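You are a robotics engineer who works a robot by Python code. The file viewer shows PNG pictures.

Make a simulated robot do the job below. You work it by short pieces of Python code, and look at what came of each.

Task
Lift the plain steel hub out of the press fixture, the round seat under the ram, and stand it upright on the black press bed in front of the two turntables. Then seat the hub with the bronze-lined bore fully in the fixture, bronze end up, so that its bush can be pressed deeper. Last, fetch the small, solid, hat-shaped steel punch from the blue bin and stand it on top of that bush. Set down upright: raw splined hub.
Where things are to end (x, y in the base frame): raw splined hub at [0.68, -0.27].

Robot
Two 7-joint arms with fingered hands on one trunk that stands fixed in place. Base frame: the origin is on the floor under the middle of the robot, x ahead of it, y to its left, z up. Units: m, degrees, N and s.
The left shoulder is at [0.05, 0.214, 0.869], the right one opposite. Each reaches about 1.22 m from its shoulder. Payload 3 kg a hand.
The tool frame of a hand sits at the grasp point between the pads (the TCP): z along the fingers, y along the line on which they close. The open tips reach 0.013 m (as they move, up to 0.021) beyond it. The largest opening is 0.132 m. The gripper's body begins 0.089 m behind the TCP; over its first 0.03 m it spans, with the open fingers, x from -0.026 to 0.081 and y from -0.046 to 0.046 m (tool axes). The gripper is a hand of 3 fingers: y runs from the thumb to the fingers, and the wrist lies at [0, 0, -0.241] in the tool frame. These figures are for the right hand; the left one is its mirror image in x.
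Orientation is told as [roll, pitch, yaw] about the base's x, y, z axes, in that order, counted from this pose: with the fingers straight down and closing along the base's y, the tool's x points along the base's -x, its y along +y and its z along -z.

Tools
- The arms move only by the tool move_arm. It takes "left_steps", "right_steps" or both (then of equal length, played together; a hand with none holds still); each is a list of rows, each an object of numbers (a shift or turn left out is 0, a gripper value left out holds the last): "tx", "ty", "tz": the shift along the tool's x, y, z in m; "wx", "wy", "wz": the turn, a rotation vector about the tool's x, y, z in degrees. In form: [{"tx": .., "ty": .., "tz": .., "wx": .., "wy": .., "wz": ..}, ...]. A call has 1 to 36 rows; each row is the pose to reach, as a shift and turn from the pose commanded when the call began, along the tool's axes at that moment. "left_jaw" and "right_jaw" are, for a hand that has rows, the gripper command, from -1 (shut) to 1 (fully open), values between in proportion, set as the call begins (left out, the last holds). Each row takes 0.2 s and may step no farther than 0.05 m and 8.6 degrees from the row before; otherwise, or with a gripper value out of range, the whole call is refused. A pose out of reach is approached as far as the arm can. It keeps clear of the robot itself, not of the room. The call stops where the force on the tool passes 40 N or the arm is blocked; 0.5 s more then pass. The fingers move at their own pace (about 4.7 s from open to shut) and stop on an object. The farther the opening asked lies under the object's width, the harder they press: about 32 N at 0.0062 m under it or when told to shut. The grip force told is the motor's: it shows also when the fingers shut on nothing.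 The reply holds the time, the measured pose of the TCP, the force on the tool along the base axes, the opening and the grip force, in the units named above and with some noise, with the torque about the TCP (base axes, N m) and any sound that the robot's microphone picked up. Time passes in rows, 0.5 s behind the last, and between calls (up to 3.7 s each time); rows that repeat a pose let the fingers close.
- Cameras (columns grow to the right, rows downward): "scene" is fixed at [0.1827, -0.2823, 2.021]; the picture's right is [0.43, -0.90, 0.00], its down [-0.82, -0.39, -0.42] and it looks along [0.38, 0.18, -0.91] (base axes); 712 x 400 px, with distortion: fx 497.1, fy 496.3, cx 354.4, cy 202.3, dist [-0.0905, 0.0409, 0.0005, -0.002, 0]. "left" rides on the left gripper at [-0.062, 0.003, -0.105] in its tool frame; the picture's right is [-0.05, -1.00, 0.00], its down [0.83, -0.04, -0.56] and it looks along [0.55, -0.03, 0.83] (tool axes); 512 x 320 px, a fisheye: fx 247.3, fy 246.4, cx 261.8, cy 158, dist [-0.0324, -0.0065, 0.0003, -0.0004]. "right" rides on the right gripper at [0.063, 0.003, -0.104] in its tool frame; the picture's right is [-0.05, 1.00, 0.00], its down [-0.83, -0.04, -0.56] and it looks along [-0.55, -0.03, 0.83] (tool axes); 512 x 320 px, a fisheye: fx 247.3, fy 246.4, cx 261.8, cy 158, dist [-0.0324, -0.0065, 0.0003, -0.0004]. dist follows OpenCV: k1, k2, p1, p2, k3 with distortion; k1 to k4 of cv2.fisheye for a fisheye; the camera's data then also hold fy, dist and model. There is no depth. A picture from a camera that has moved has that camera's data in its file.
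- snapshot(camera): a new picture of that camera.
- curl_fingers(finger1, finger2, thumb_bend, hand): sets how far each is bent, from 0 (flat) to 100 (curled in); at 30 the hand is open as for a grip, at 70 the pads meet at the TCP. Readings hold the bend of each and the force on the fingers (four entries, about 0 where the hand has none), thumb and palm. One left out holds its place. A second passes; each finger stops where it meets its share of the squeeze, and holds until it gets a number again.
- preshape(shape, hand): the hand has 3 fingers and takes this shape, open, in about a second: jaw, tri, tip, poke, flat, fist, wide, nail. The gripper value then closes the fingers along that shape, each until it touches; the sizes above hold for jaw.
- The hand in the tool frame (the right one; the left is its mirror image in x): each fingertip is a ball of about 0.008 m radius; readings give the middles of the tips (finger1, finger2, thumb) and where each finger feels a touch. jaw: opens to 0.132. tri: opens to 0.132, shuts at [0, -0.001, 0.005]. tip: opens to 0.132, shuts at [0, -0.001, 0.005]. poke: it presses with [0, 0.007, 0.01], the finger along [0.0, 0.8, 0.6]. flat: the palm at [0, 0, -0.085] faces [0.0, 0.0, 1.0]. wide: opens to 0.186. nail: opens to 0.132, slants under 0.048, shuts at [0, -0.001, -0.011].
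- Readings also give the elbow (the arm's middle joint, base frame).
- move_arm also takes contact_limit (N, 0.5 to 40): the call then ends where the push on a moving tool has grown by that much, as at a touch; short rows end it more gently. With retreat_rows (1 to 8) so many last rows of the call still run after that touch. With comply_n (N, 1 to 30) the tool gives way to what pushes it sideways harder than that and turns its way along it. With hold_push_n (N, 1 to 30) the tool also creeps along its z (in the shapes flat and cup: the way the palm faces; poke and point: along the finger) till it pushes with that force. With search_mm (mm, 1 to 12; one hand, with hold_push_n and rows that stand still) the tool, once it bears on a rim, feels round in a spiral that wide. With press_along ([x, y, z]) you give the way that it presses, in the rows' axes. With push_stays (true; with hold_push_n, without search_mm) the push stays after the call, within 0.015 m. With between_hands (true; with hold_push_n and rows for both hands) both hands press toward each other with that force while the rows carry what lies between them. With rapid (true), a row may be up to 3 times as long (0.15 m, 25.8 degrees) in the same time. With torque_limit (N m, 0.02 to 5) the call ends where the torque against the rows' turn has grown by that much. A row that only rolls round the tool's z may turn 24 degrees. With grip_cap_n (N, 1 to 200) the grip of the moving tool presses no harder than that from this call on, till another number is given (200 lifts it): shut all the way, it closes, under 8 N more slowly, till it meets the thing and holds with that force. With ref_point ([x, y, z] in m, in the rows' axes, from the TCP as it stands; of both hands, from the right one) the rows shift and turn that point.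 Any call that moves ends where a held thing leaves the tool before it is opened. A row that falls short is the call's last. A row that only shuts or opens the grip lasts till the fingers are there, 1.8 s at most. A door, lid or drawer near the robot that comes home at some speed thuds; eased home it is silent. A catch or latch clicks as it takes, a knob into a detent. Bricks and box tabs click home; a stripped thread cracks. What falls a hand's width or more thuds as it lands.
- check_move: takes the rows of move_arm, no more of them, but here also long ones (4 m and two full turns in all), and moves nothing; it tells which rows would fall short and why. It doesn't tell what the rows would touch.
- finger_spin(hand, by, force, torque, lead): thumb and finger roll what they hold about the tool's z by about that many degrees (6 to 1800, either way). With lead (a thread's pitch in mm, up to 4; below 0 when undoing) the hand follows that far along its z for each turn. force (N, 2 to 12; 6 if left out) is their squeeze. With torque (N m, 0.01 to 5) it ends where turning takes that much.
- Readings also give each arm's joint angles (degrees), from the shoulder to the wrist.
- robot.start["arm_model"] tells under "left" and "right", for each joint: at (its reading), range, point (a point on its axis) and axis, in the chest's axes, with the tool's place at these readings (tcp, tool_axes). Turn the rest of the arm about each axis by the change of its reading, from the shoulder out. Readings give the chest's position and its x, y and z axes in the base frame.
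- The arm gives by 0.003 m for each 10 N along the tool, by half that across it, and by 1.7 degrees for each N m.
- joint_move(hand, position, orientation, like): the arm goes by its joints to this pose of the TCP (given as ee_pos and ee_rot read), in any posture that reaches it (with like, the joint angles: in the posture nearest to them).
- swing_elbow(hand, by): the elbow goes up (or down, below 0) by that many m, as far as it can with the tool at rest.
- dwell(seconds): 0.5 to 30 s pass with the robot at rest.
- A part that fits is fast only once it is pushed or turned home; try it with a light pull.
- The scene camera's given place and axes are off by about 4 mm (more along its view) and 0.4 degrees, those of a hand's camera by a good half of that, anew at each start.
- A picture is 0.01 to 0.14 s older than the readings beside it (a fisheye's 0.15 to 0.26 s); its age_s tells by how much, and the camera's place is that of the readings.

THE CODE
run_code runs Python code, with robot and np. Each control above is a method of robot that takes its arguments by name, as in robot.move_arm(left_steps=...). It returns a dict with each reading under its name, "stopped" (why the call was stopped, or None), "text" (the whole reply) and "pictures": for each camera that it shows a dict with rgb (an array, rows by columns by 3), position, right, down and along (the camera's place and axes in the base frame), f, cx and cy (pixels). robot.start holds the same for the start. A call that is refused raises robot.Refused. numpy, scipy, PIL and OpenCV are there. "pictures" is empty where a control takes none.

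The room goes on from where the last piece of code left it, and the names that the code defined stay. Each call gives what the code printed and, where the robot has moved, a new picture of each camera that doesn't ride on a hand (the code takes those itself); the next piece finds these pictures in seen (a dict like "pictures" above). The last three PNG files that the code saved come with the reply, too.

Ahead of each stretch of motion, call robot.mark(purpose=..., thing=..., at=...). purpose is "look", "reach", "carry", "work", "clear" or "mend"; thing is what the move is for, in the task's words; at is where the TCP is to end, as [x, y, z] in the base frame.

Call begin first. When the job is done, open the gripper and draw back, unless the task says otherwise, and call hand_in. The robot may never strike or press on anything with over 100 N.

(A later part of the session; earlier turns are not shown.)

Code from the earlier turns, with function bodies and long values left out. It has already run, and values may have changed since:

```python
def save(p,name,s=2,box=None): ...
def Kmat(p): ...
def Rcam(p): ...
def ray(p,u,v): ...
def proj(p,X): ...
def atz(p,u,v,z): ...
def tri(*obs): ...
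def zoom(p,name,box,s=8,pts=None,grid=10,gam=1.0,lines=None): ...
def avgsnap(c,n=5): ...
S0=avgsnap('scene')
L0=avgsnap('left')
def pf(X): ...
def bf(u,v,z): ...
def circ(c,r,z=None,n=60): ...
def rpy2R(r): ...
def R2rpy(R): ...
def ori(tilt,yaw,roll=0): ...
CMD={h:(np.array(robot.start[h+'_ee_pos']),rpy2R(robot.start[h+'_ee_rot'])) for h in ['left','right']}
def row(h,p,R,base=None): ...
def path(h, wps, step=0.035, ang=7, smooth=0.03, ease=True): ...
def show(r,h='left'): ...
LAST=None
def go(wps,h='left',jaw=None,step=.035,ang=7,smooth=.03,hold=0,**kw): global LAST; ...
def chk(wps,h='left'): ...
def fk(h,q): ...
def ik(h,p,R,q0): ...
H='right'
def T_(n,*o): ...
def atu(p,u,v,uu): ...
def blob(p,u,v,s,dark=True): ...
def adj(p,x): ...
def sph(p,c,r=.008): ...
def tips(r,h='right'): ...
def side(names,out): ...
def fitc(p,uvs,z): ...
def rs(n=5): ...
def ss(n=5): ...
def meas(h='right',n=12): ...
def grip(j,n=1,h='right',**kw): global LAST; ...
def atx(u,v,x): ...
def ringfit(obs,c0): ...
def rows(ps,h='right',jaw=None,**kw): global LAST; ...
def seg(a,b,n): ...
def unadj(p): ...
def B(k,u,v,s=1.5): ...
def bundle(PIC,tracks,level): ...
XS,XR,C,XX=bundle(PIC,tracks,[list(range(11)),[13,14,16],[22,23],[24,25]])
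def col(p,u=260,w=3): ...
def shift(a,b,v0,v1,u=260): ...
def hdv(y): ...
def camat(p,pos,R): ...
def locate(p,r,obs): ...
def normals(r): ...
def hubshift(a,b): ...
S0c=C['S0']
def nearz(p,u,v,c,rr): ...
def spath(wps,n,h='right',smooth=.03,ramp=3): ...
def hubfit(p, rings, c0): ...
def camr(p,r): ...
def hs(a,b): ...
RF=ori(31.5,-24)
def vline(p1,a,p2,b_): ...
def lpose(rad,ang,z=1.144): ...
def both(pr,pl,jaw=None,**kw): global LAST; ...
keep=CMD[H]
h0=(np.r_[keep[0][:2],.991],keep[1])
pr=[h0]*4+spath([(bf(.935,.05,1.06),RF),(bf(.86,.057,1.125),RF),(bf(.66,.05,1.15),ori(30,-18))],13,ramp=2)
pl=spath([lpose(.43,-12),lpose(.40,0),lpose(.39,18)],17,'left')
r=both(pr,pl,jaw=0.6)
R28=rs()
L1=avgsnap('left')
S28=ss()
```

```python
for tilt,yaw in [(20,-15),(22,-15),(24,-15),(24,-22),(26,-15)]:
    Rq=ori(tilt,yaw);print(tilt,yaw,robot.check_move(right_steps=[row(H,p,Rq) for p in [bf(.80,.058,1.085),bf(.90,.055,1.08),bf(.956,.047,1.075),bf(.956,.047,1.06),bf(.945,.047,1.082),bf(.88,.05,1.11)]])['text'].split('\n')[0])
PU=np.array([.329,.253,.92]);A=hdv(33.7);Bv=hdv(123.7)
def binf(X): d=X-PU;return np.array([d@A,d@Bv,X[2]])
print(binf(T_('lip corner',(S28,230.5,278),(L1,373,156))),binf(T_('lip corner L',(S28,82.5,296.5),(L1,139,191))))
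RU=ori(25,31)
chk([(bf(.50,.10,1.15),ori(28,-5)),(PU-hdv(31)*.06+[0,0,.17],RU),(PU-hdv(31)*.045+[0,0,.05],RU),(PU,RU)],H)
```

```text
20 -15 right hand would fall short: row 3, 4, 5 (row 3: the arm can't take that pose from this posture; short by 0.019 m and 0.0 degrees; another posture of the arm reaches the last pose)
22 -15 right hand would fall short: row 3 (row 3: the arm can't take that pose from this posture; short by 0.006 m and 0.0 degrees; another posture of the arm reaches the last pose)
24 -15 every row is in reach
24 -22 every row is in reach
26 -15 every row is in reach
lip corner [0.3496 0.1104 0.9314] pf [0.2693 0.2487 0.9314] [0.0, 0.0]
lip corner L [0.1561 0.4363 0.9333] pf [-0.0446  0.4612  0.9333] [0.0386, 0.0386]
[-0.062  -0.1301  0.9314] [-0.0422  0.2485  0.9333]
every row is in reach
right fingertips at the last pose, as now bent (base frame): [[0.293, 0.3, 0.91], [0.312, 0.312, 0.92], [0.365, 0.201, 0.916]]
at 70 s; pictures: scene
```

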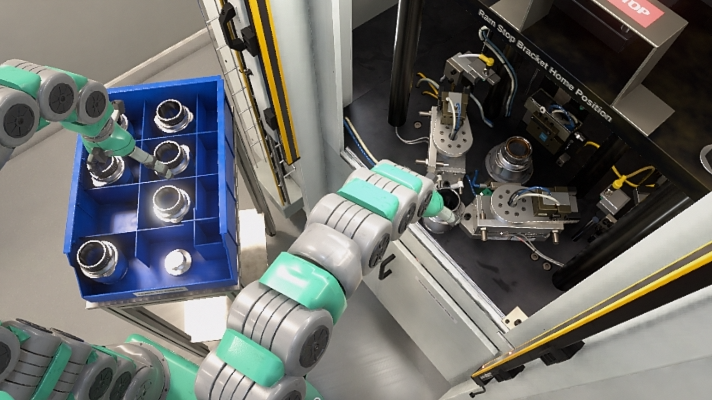

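```python
RU=ori(23,31);hu=hdv(31)
robot.mark(purpose='reach',thing='hat-shaped steel punch',at=[0.328,0.252,0.922])
pr=spath([([.47,-.12,1.15],ori(28,-5)),([.335,.19,1.11],ori(24,27)),(PU-hu*.02+[0,0,.14],RU),(PU-hu*.02+[0,0,.07],RU)],19,smooth=.05)
pl=spath([lpose(.395,32),lpose(.40,45),lpose(.41,58)],12,'left');pl+=[pl[-1]]*7
r=both(pr,pl,jaw=0.0)
R29=rs();r29=r;q29=camr(R29,r29)
zoom(R29,'a.png',(60,0,460,320),4,gam=.8,grid=20)
```

```text
every row is in reach
left fingertips at the last pose, as now bent (base frame): [[0.213, 0.612, 1.139], [0.2, 0.591, 1.139], [0.333, 0.522, 1.14]]
right fingertips at the last pose, as now bent (base frame): [[0.276, 0.29, 0.981], [0.295, 0.302, 0.989], [0.347, 0.191, 0.986]]
t 73.8 stopped: None
 pos [0.3136, 0.2418, 0.9895] pf [0.1808 0.3523 0.9895] rot [0.0, -23.0, 31.0]
  force [-0.4, -0.1, 0.6]
  wrist_torque [0.02, 0.0, 0.01]
  opening 0.0657
  grasp_force 0.0
  bend [50.0, 50.0, 50.0]
  finger forces [0.0, 0.1, 0.0, 0.0, 0.0, 0.0]
  fingertips [[0.0122, 0.0411, 0.0049], [-0.0128, 0.0407, 0.005], [0.0005, -0.0422, 0.0035]]
  joint angles [-59.2, 2.7, -14.4, 28.5, 23.5, 13.1, -68.5]
  elbow [0.0715, 0.0376, 1.3912]
  ["left joints allow a turn about the tool's z of: [300.0, -90.0]", "right joints allow a turn about the tool's z of: [0.0, -150.0]"] {"right joints allow a turn about the tool's z of": [0.0, -150.0]}
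[0.2687, 0.5634, 1.1461] [35.7, -0.5, 15.2, 20.7, -30.4, 32.5, 108.3] [-0.2, 0.0, -0.3]
at 74 s; pictures: scene, a.png
```

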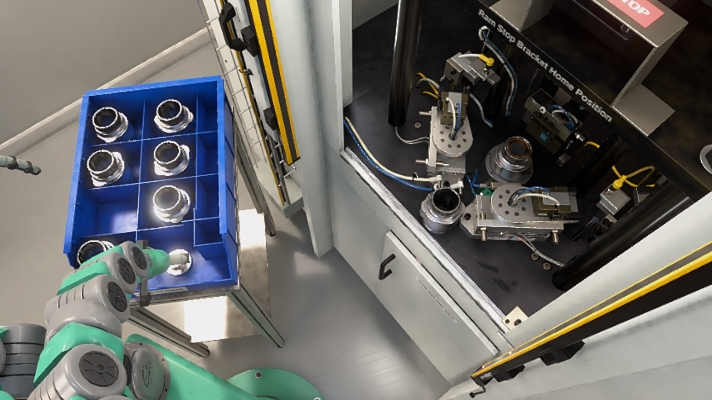

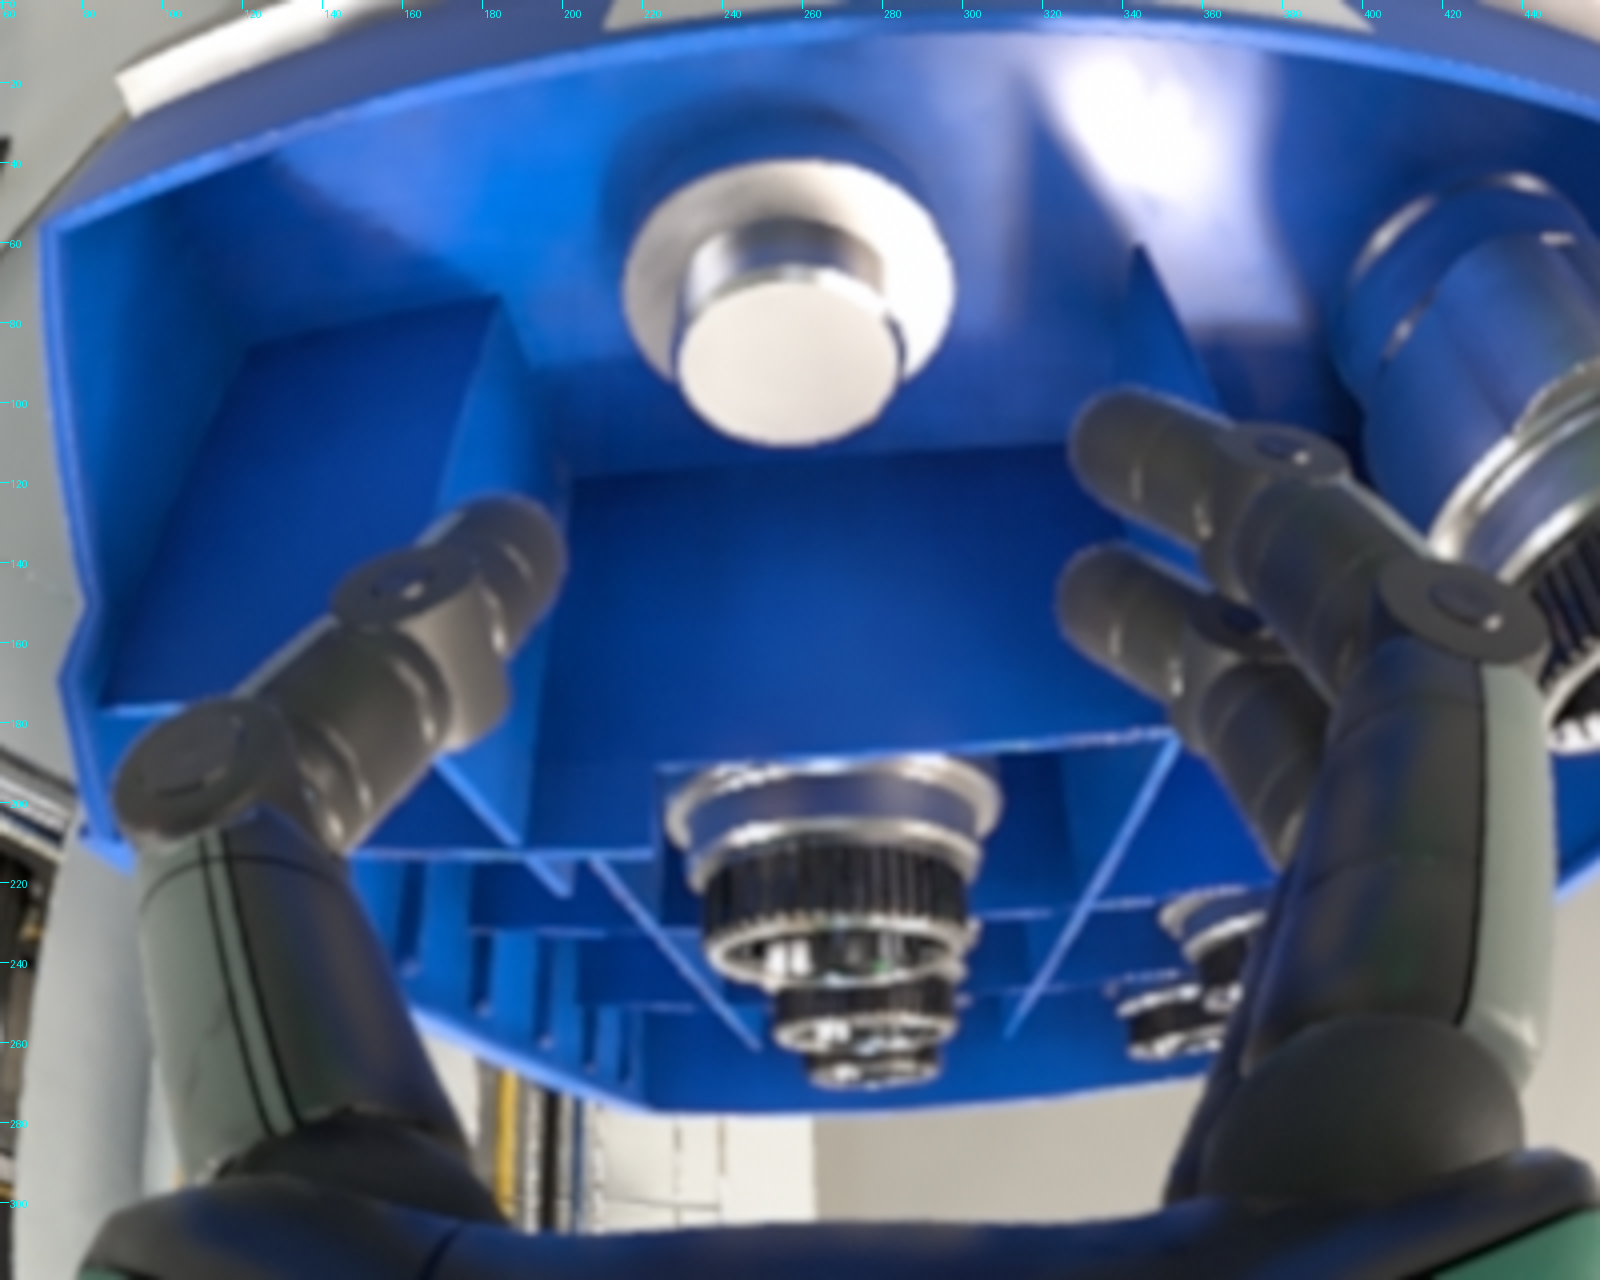

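```python
topR=[(257,69.7),(237,76),(229,90),(237,105),(256,111),(276,104.5),(284,89),(276,75.5)]
topL=[(291,126.3),(281.5,131),(278.7,138),(282,146),(291,149.3),(299.5,145.5),(302.7,137.5),(299.5,129.5)]
brR=[(258,39),(230,47),(217,63),(215.3,73),(221,89),(283,46.5),(296,61),(298.3,72),(292,88)]
brL=[(290,113),(276,118),(268.3,131),(273,143),(302,117),(309.3,130),(305,141)]
pt=ringfit([(q29,topR),(L1,topL)],[*PU[:2],.93,.02]);pb=ringfit([(q29,brR),(L1,brL)],[*PU[:2],.91,.03]);print(pt,pb)
for z in [.925,.93,.935]:
    c,rr=fitc(q29,topR,z);print('top',c,rr,[ (round(zz,3),fitc(q29,brR,zz)) for zz in [z-.02]], 'crown base',nearz(q29,257,52.5,c,rr*1.075),'chamfer',nearz(q29,257,65,c,rr*1.075))
print(binf(T_('floor R',(q29,184.5,73.3),(S28,205.5,259.7))),binf(T_('floor L',(q29,344,60.5),(S28,148.8,267.3))),binf(T_('cross1',(q29,190,212),(S28,193.5,219),(L1,341.5,108.7))),binf(T_('cross2',(q29,354,182),(S28,136.3,230),(L1,226.5,124))),binf(T_('lip',(q29,72,57),(S28,231,278.5))))
zoom(R29,'a.png',(195,10,320,125),10,gam=.55)
```

```text
[0.1916 0.3679 0.93  ] r 0.0197 rms 0.003
[0.1918 0.3676 0.9086] r 0.0323 rms 0.00349
[0.33   0.2513 0.93   0.0197] [0.33   0.251  0.9086 0.0323]
top [0.3359 0.2498 0.925 ] 0.020669546980560453 [(0.905, (array([0.3345, 0.2493, 0.905 ]), np.float64(0.03336818290164069)))] crown base 0.904053261274151 chamfer 0.9212522143948461
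top [0.332  0.2477 0.93  ] 0.019934548531485356 [(0.91, (array([0.3312, 0.2475, 0.91  ]), np.float64(0.03232938409937008)))] crown base 0.9097981165189767 chamfer 0.9263854837214465
top [0.3282 0.2457 0.935 ] 0.019199550082408905 [(0.915, (array([0.3279, 0.2458, 0.915 ]), np.float64(0.03129058529710205)))] crown base 0.9155429717637991 chamfer 0.9315187530480438
floor R [0.3658 0.1974 0.8977] pf [0.247  0.3343 0.8977] [0.0026, 0.0026]
floor L [0.2935 0.3174 0.8854] pf [0.1304 0.4122 0.8854] [0.0016, 0.0016]
cross1 [0.4191 0.2339 0.9947] pf [0.2797 0.3901 0.9947] [0.0035, 0.0024, 0.0037]
cross2 [0.3439 0.3502 0.9757] pf [0.1621 0.4633 0.9757] [0.0033, 0.0013, 0.0044]
lip [0.3471 0.1061 0.9353] pf [0.2688 0.2438 0.9353] [0.0018, 0.0018]
[-0.0002 -0.0667  0.8977] [0.0062 0.0733 0.8854] [ 0.0644 -0.0659  0.9947] [0.0663 0.0726 0.9757] [-0.0665 -0.1322  0.9353]
at 74 s; pictures: a.png
```

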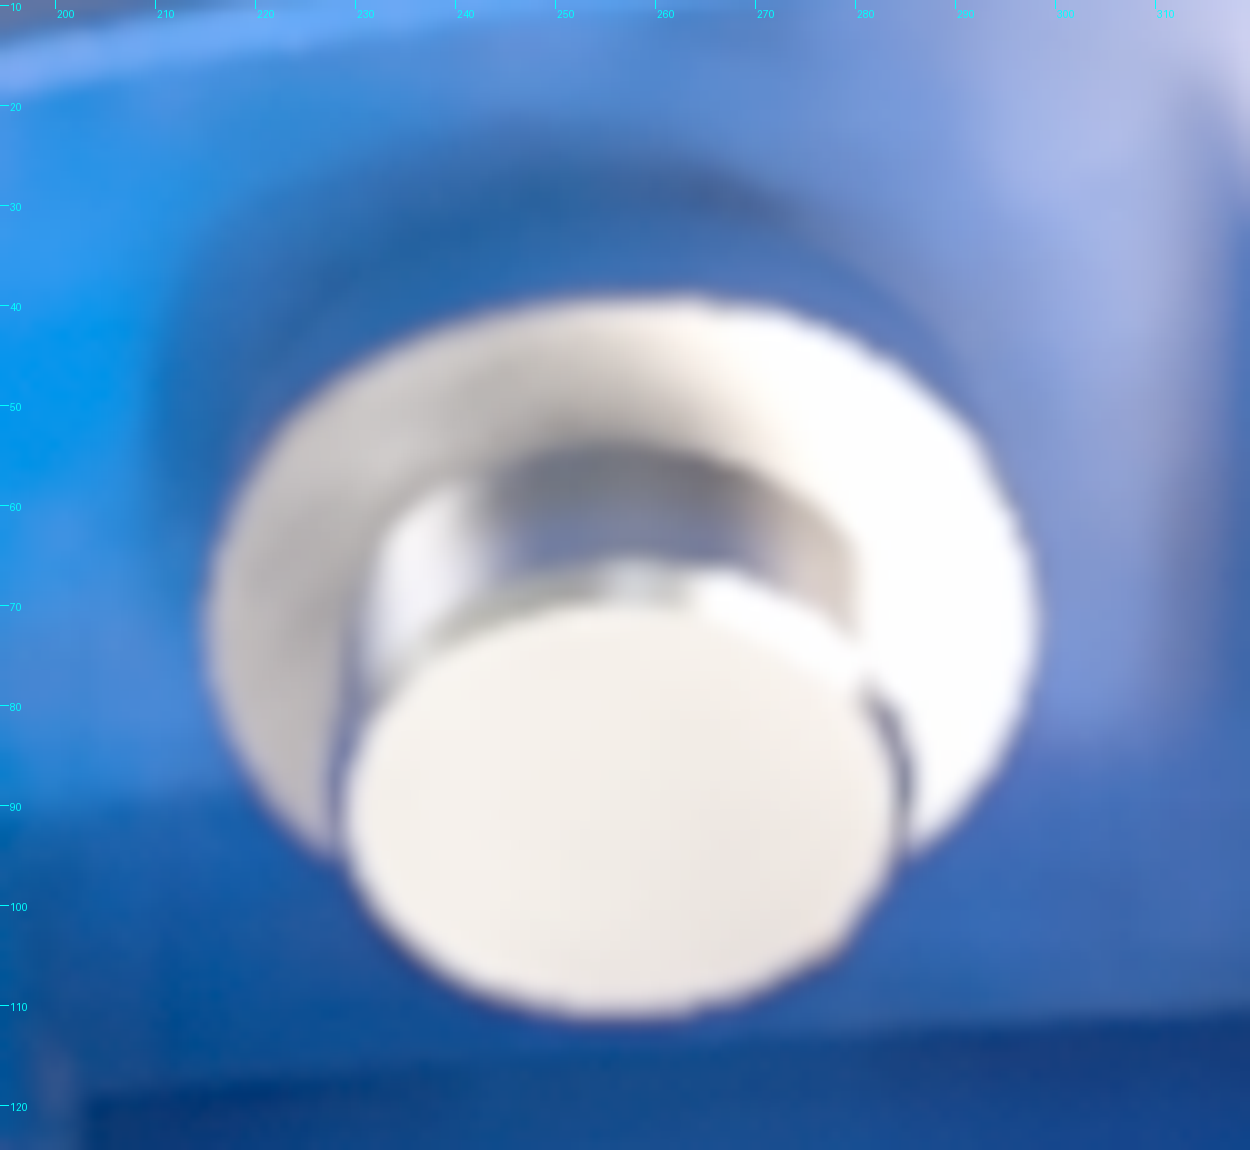

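```python
RU=ori(21,31);PC=np.array([.3315,.2476,0])
GU=PC+hu*.0005
r=rows(spath([(GU+[0,0,.965],RU),(GU+[0,0,.948],RU)],5,smooth=.01,ramp=2),jaw=-0.19)
R30=rs();r30=r;q30=camr(R30,r30)
zoom(R30,'a.png',(150,30,370,190),6,gam=.7,lines=[proj(q30,circ(PC,.0199,.93)),proj(q30,circ(PC,.0323,.9095))])
```

```text
t 75.0 stopped: None
 pos [0.3339, 0.2487, 0.948] pf [0.1962 0.3672 0.948 ] rot [0.0, -21.2, 31.0]
  force [0.5, 0.9, -0.4]
  wrist_torque [-0.02, -0.01, -0.01]
  opening 0.0535
  grasp_force 0.0
  bend [54.0, 54.0, 54.0]
  finger forces [0.0, 0.0, 0.1, 0.0, 0.0, 0.0]
  fingertips [[0.0112, 0.0336, 0.0052], [-0.0122, 0.0338, 0.0056], [-0.0006, -0.0357, 0.0048]]
  joint angles [-57.7, 4.5, -12.9, 28.6, 22.3, 11.5, -69.6]
  elbow [0.1066, 0.0588, 1.3746]
  ["right joints allow a turn about the tool's z of: [40.0, -150.0]"] {"right joints allow a turn about the tool's z of": [40.0, -150.0]}
at 75 s; pictures: scene, a.png
```

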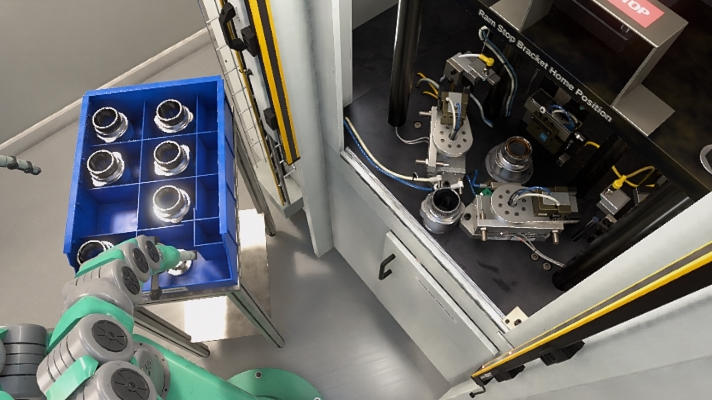

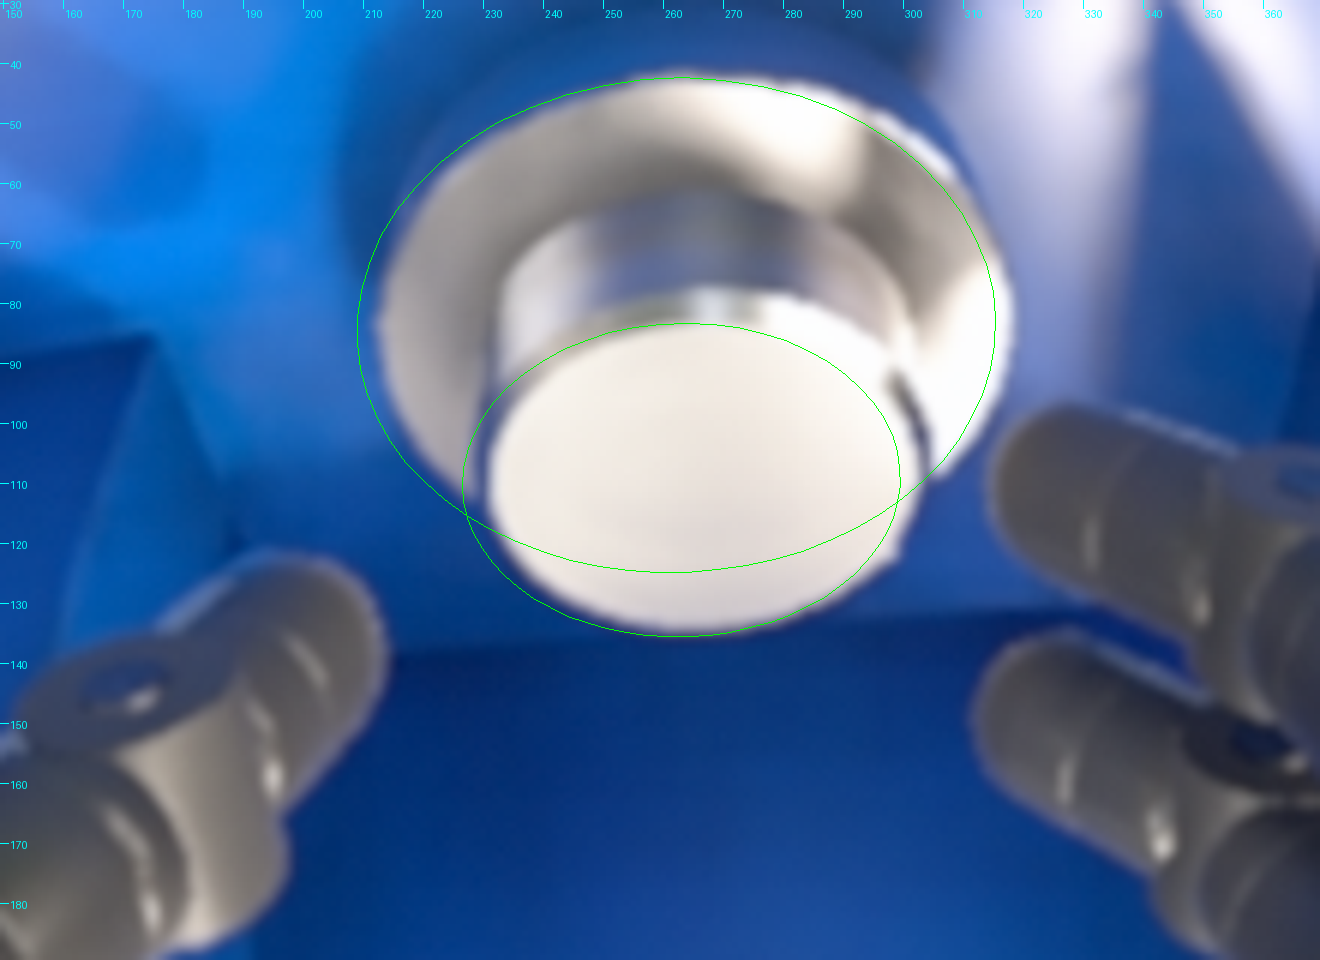

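```python
GU=GU-hu*.001+hdv(121)*.0017
r=go([(GU+[0,0,.940],RU),(GU+[0,0,.9235],RU)],H,step=.003,smooth=.002,contact_limit=2.5)
R31=rs();r31=r;q31=camr(R31,r31)
PC=PC+hdv(121)*.002
zoom(R31,'a.png',(150,30,370,190),6,gam=.7,lines=[proj(q31,circ(PC,.0199,.93)),proj(q31,circ(PC,.0323,.9095))])
```

```text
t 77.4 stopped: stopped in row 10 (right hand): the force on the tool changed by as much as was asked; the commanded pose now lies on the row's line, as far along as the tool got
 pos [0.3326, 0.2493, 0.9287] pf [0.1948 0.3672 0.9287] rot [0.1, -21.3, 30.8]
  force [-0.3, 0.2, 1.1]
  wrist_torque [0.01, 0.02, 0.02]
  opening 0.0541
  grasp_force 0.0
  bend [53.0, 54.0, 54.0]
  finger forces [1.3, 0.0, 0.0, 0.0, 0.0, 0.0]
  fingertips [[0.0123, 0.0351, 0.0049], [-0.0122, 0.0338, 0.0056], [-0.0006, -0.0357, 0.0048]]
  joint angles [-58.6, 5.0, -12.5, 29.2, 22.3, 10.3, -69.3]
  elbow [0.1118, 0.0711, 1.3639]
  ["right joints allow a turn about the tool's z of: [40.0, -160.0]", "stopped in row 10 (right hand): the force on the tool changed by as much as was asked; the commanded pose now lies on the row's line, as far along as the tool got"] {'right_touch': [[0.0134, 0.032, 0.011], None, None], "right joints allow a turn about the tool's z of": [40.0, -160.0]}
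at 77 s; pictures: scene, a.png
```

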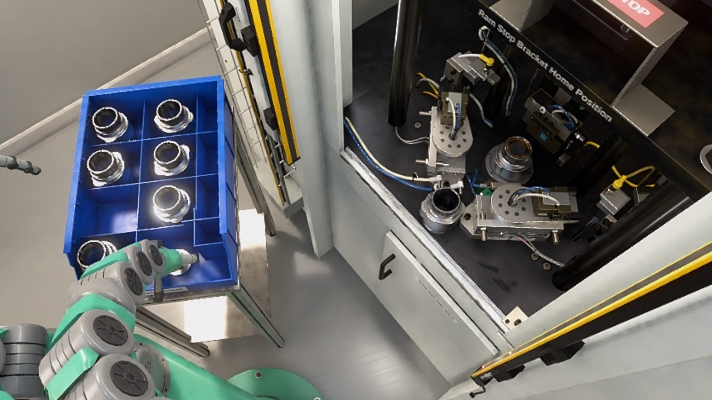

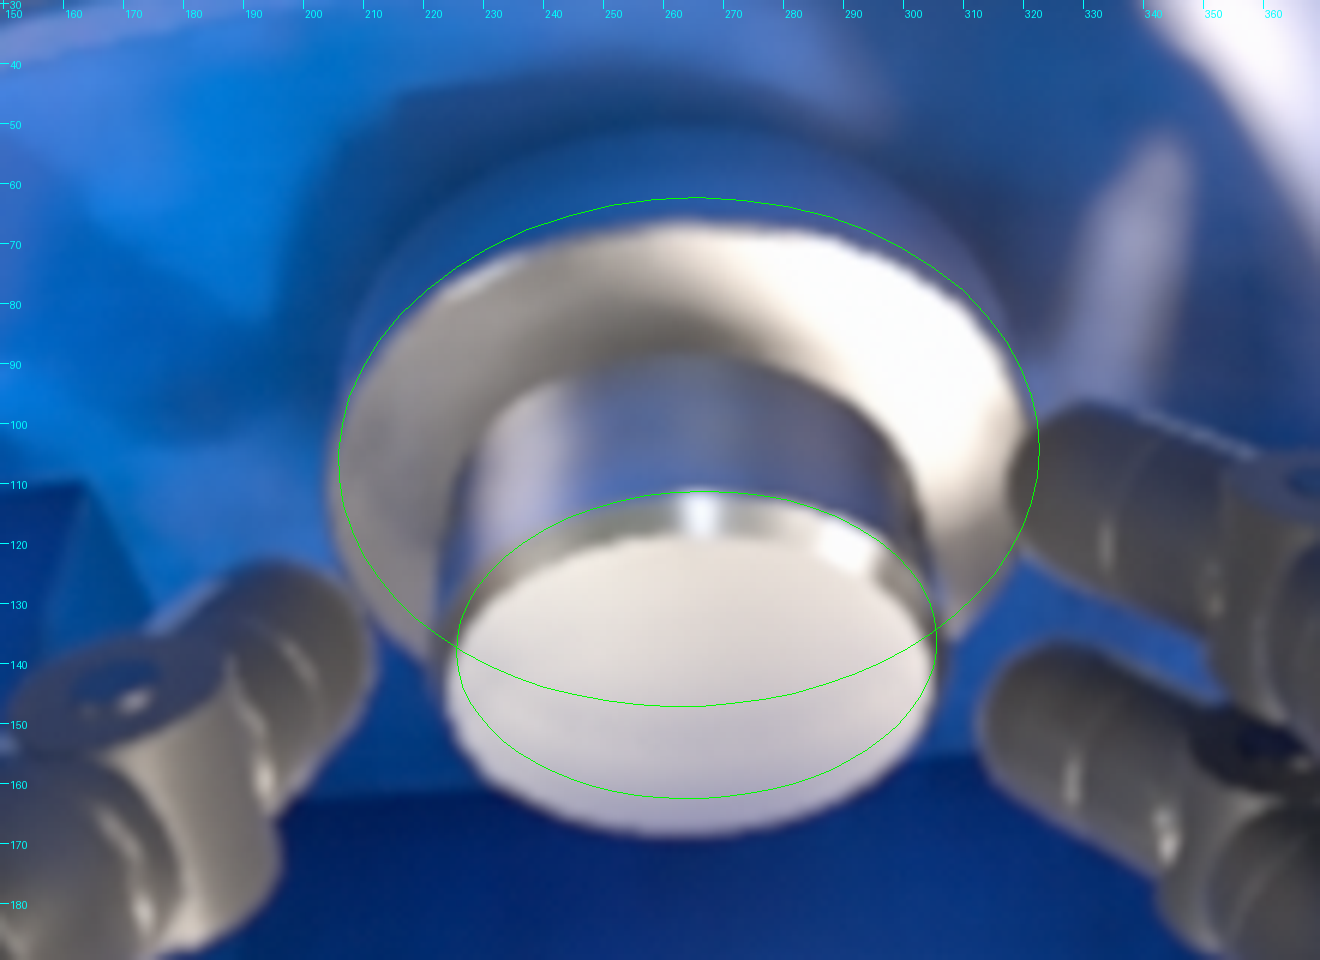

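```python
GUz=CMD[H][0]+[0,0,.0005]
r=rows([(GUz,RU)]*7,jaw=-1,grip_cap_n=22)
R32=rs();r32=r;q32=camr(R32,r32)
def normals(r,t=21):
    Rw=ori(t,0)
    for c,tt in zip(r['right_fingertips'],r.get('right_touch',[None]*3)):
        print('   c',(Rw@np.array(c)*1000).round(1),'n',None if tt is None else (Rw@(np.array(tt)-c)*1000).round(1))
normals(r)
zoom(R32,'a.png',(150,30,370,190),6,gam=.7)
```

```text
t 79.0 stopped: None
 pos [0.3331, 0.2487, 0.93] pf [0.1955 0.3669 0.93  ] rot [0.4, -20.6, 30.8]
  force [1.4, -0.5, 0.5]
  wrist_torque [0.12, 0.13, 0.02]
  opening 0.0386
  grasp_force 21.6
  bend [55.0, 60.0, 60.0]
  finger forces [11.0, 9.4, 0.1, 0.0, 19.2, 0.0]
  fingertips [[0.0113, 0.0334, 0.0053], [-0.0116, 0.0243, 0.0048], [0.0004, -0.0245, 0.0045]]
  joint angles [-58.3, 5.0, -12.1, 29.1, 22.1, 10.5, -69.6]
  elbow [0.1143, 0.0678, 1.366]
  ["right joints allow a turn about the tool's z of: [40.0, -160.0]"] {'right_mean force': [0.39, 0.03, 0.99], 'right_touch': [[0.01, 0.0329, 0.0127], [-0.0093, 0.0193, 0.004], [0.0013, -0.0184, 0.0033]], "right joints allow a turn about the tool's z of": [40.0, -160.0]}
   c [-8.7 33.4 -9. ] n [ 3.9 -0.5 -6.4]
   c [12.5 24.3 -0.3] n [-2.4 -5.  -0.1]
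   c [  1.2 -24.5  -4.3] n [-1.3  6.1  0.8]
at 79 s; pictures: scene, a.png
```

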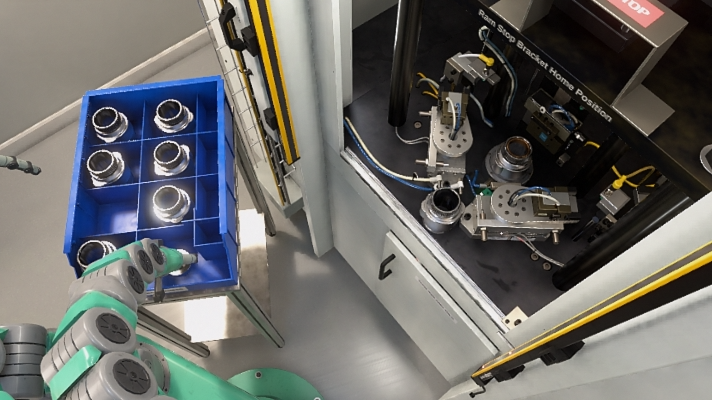

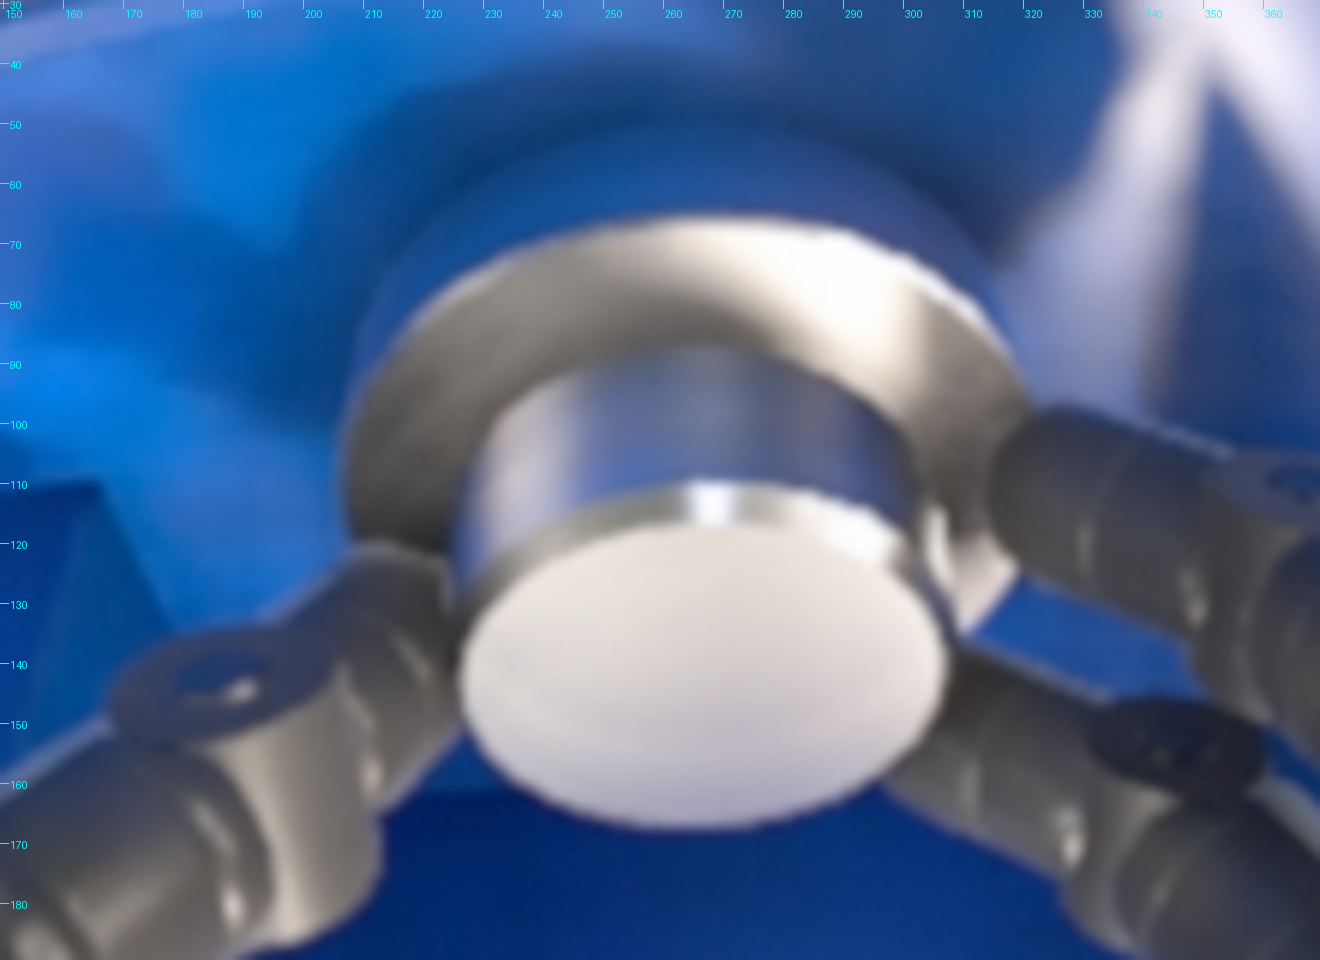

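```python
robot.mark(purpose='mend',thing='hat-shaped steel punch',at=(GUz+[0,0,.002]).round(3).tolist())
GU2=GUz+[0,0,.002]+hdv(121)*.0008
r=rows([(GUz+[0,0,.0005],RU),(GU2,RU)],jaw=-0.27);normals(r)
print(pf(GU2))
R33=rs()
zoom(R33,'a.png',(150,30,370,190),5,gam=.7)
```

```text
t 80.6 stopped: None
 pos [0.332, 0.2508, 0.9308] pf [0.1936 0.3683 0.9308] rot [0.2, -20.8, 31.0]
  force [-0.1, 0.1, -0.8]
  wrist_torque [-0.01, -0.01, 0.0]
  opening 0.048
  grasp_force 0.1
  bend [55.0, 56.0, 56.0]
  finger forces [0.1, 0.0, 0.0, 0.0, 0.1, 0.1]
  fingertips [[0.0113, 0.0334, 0.0053], [-0.0123, 0.0309, 0.0049], [-0.0002, -0.0337, 0.004]]
  joint angles [-58.3, 5.0, -12.5, 29.0, 22.2, 10.7, -69.3]
  elbow [0.1115, 0.0687, 1.3675]
  ["right joints allow a turn about the tool's z of: [40.0, -150.0]"] {"right joints allow a turn about the tool's z of": [40.0, -150.0]}
   c [-8.7 33.4 -9. ] n None
   c [13.2 30.9 -0.2] n None
   c [  1.6 -33.7  -3.7] n None
[0.1941 0.3676 0.9312]
at 81 s; pictures: scene, a.png
```

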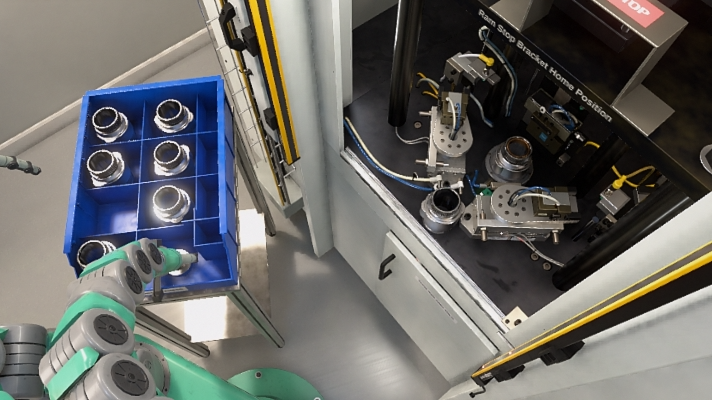

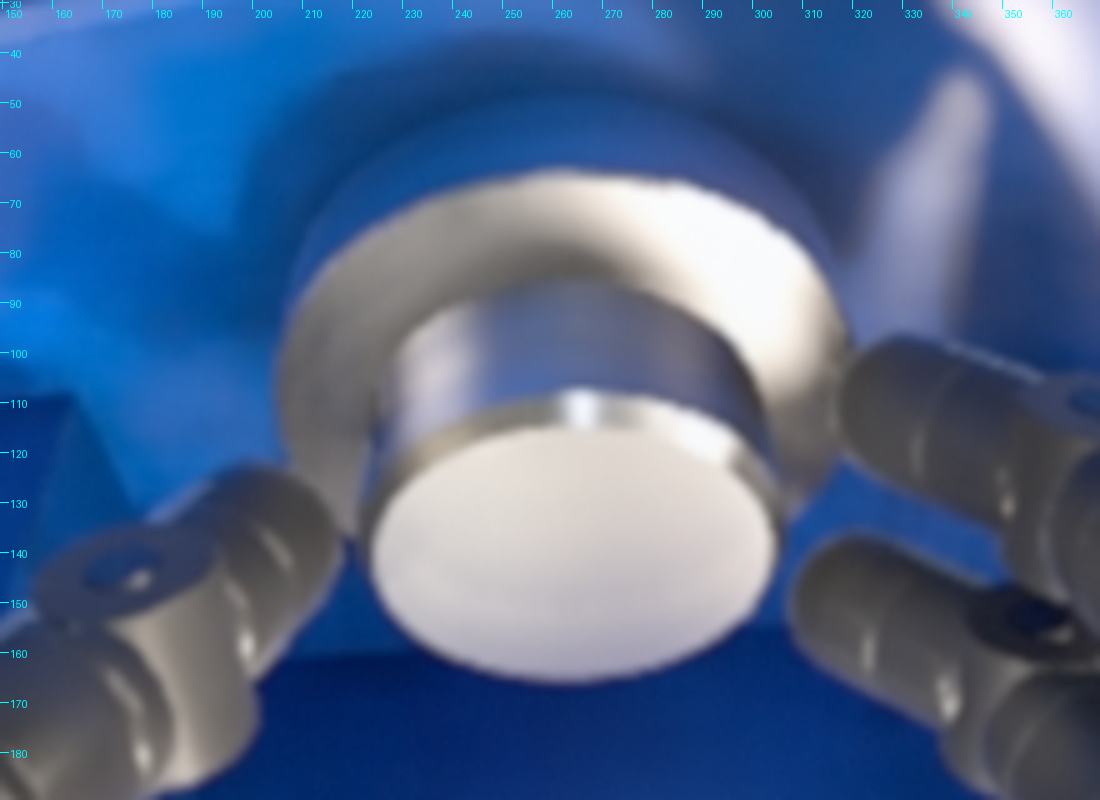

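```python
GU2=GU2+[0,0,.0004]
r=rows([(GU2,RU)]*6,jaw=-1,grip_cap_n=22);normals(r)
R34=rs();r34=r;q34=camr(R34,r34)
zoom(R34,'a.png',(150,30,370,190),5,gam=.7)
```

```text
t 82.8 stopped: None
 pos [0.3322, 0.2507, 0.931] pf [0.1938 0.3683 0.931 ] rot [0.3, -20.8, 30.9]
  force [-0.2, -0.7, 0.4]
  wrist_torque [0.03, 0.09, 0.03]
  opening 0.0376
  grasp_force 15.8
  bend [56.0, 61.0, 59.0]
  finger forces [8.0, 6.2, 0.0, 0.0, 14.9, 0.1]
  fingertips [[0.012, 0.032, 0.0051], [-0.0123, 0.023, 0.0057], [0.0007, -0.0266, 0.004]]
  joint angles [-58.3, 5.0, -12.3, 29.0, 22.1, 10.7, -69.4]
  elbow [0.1135, 0.0671, 1.3656]
  ["right joints allow a turn about the tool's z of: [40.0, -150.0]"] {'right_mean force': [0.32, -0.45, 0.03], 'right_touch': [[0.0117, 0.0325, 0.0133], [-0.0097, 0.0174, 0.004], [0.0011, -0.0197, 0.0047]], "right joints allow a turn about the tool's z of": [40.0, -150.0]}
   c [-9.4 32.  -9.1] n [ 3.2  0.5 -7.5]
   c [13.5 23.  -0.9] n [-3.  -5.6  0.7]
   c [  0.8 -26.6  -4. ] n [-0.1  6.9 -0.8]
at 83 s; pictures: scene, a.png
```

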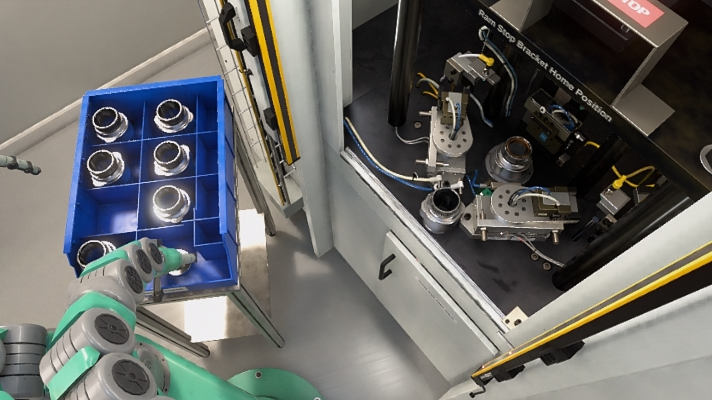

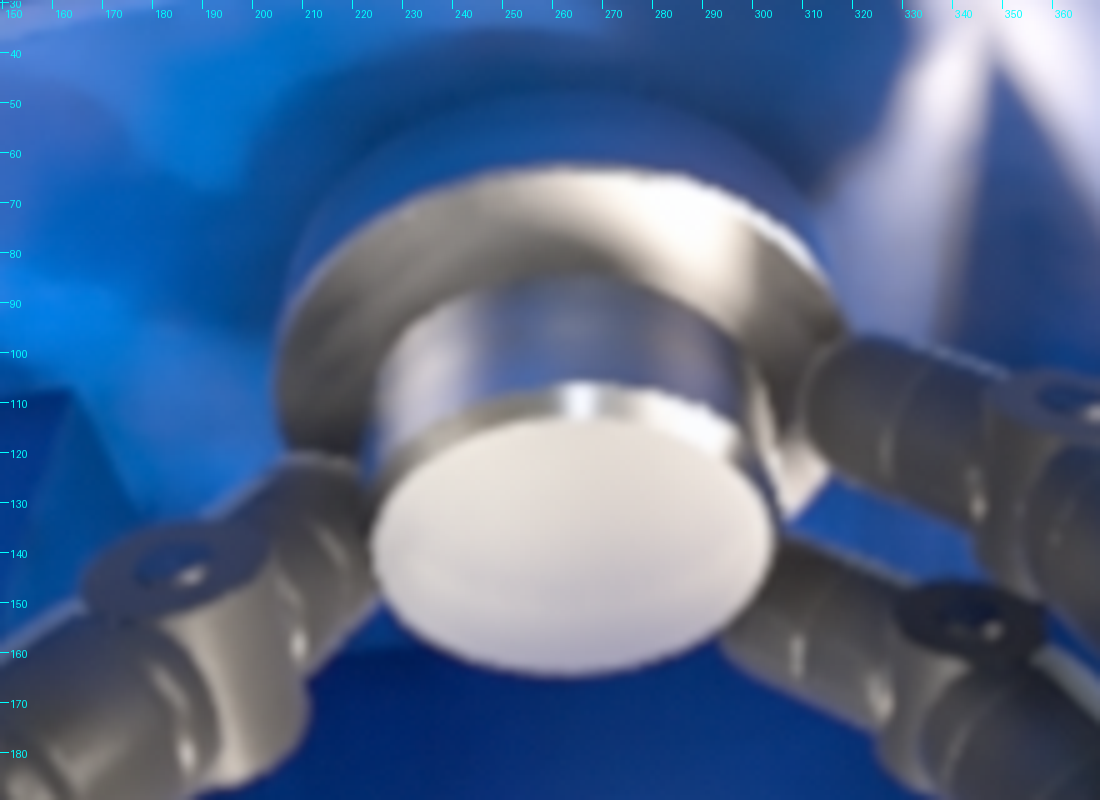

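```python
RU=ori(19,31);GU3=GU2+[0,0,.002]-hu*.0008
r=rows([(GU2+[0,0,.0005],ori(20.5,31)),(GU3,RU)],jaw=-0.3)
r=rows([(GU3,RU)]*6,jaw=-1,grip_cap_n=22);normals(r,19)
R35=rs();r35=r;q35=camr(R35,r35)
zoom(R35,'a.png',(150,30,370,190),5,gam=.7)
```

```text
t 83.7 stopped: None
 pos [0.3319, 0.2492, 0.9341] pf [0.1942 0.3668 0.9341] rot [0.1, -18.8, 31.0]
  force [-0.6, -0.1, -0.3]
  wrist_torque [0.0, 0.03, 0.02]
  opening 0.0433
  grasp_force 0.0
  bend [54.0, 59.0, 57.0]
  finger forces [0.1, 0.0, 0.1, 0.0, 0.0, 0.1]
  fingertips [[0.012, 0.0342, 0.0058], [-0.0121, 0.0269, 0.0067], [0.0005, -0.0304, 0.0041]]
  joint angles [-57.2, 5.2, -12.1, 28.3, 21.6, 11.8, -69.7]
  elbow [0.1181, 0.0704, 1.3678]
  ["right joints allow a turn about the tool's z of: [50.0, -150.0]"] {"right joints allow a turn about the tool's z of": [50.0, -150.0]}
t 85.6 stopped: None
 pos [0.332, 0.2495, 0.934] pf [0.1942 0.3671 0.934 ] rot [0.1, -18.8, 31.0]
  force [1.3, 0.0, 0.9]
  wrist_torque [-0.02, 0.02, 0.04]
  opening 0.0343
  grasp_force 15.6
  bend [59.0, 61.0, 59.0]
  finger forces [7.2, 6.7, 0.1, 0.1, 14.7, 0.1]
  fingertips [[0.0108, 0.026, 0.0051], [-0.0121, 0.0244, 0.0051], [0.0004, -0.0265, 0.0042]]
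  joint angles [-57.3, 5.2, -12.1, 28.3, 21.6, 11.8, -69.8]
  elbow [0.1181, 0.0704, 1.3678]
  ["right joints allow a turn about the tool's z of: [50.0, -150.0]"] {'right_mean force': [0.64, -0.17, 0.01], 'right_touch': [[0.009, 0.0204, 0.0053], [-0.0087, 0.0186, 0.0045], [0.0009, -0.0206, 0.0047]], "right joints allow a turn about the tool's z of": [50.0, -150.0]}
   c [-8.6 26.  -8.3] n [ 1.8 -5.6  0.4]
   c [13.1 24.4 -0.9] n [-3.4 -5.8 -0.5]
   c [  1.  -26.5  -4.1] n [-0.3  5.9 -0.6]
at 86 s; pictures: scene, a.png
```

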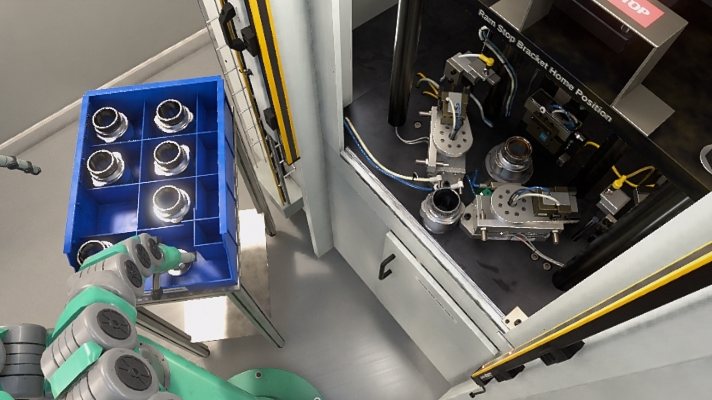

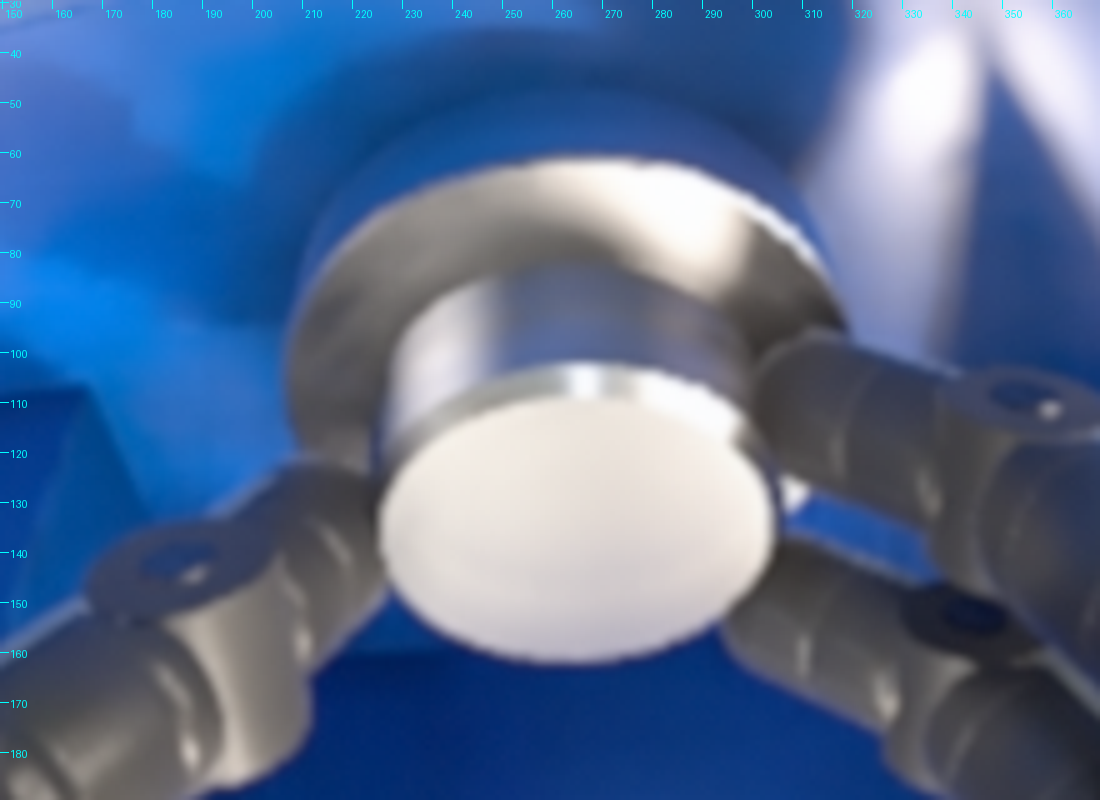

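```python
robot.mark(purpose='carry',thing='hat-shaped steel punch',at=[0.885,-0.365,1.078])
r=rows(spath([(GU3+[0,0,.03],RU)],7))
normals(r,19)
R36=rs();r36=r
zoom(R36,'a.png',(150,30,370,190),5,gam=.7)
```

```text
t 87.2 stopped: None
 pos [0.3318, 0.2496, 0.9637] pf [0.1939 0.3671 0.9637] rot [0.2, -18.8, 31.0]
  force [0.3, -0.8, -5.9]
  wrist_torque [-0.01, -0.02, -0.01]
  opening 0.0343
  grasp_force 22.0
  bend [59.0, 61.0, 60.0]
  finger forces [9.8, 9.3, 0.0, 0.0, 19.0, 0.0]
  fingertips [[0.0108, 0.026, 0.0051], [-0.0121, 0.0244, 0.0051], [0.0004, -0.0265, 0.0042]]
  joint angles [-56.3, 4.5, -12.3, 27.5, 20.9, 13.6, -69.4]
  elbow [0.1174, 0.0599, 1.3813]
  ["right joints allow a turn about the tool's z of: [50.0, -150.0]"] {'right_touch': [[0.0091, 0.0209, 0.0063], [-0.0089, 0.0194, 0.0037], [0.0001, -0.0202, 0.0043]], "right joints allow a turn about the tool's z of": [50.0, -150.0]}
   c [-8.6 26.  -8.3] n [ 2.  -5.1 -0.6]
   c [13.1 24.4 -0.9] n [-3.5 -5.   0.3]
   c [  1.  -26.5  -4.1] n [0.3 6.3 0. ]
at 87 s; pictures: scene, a.png
```

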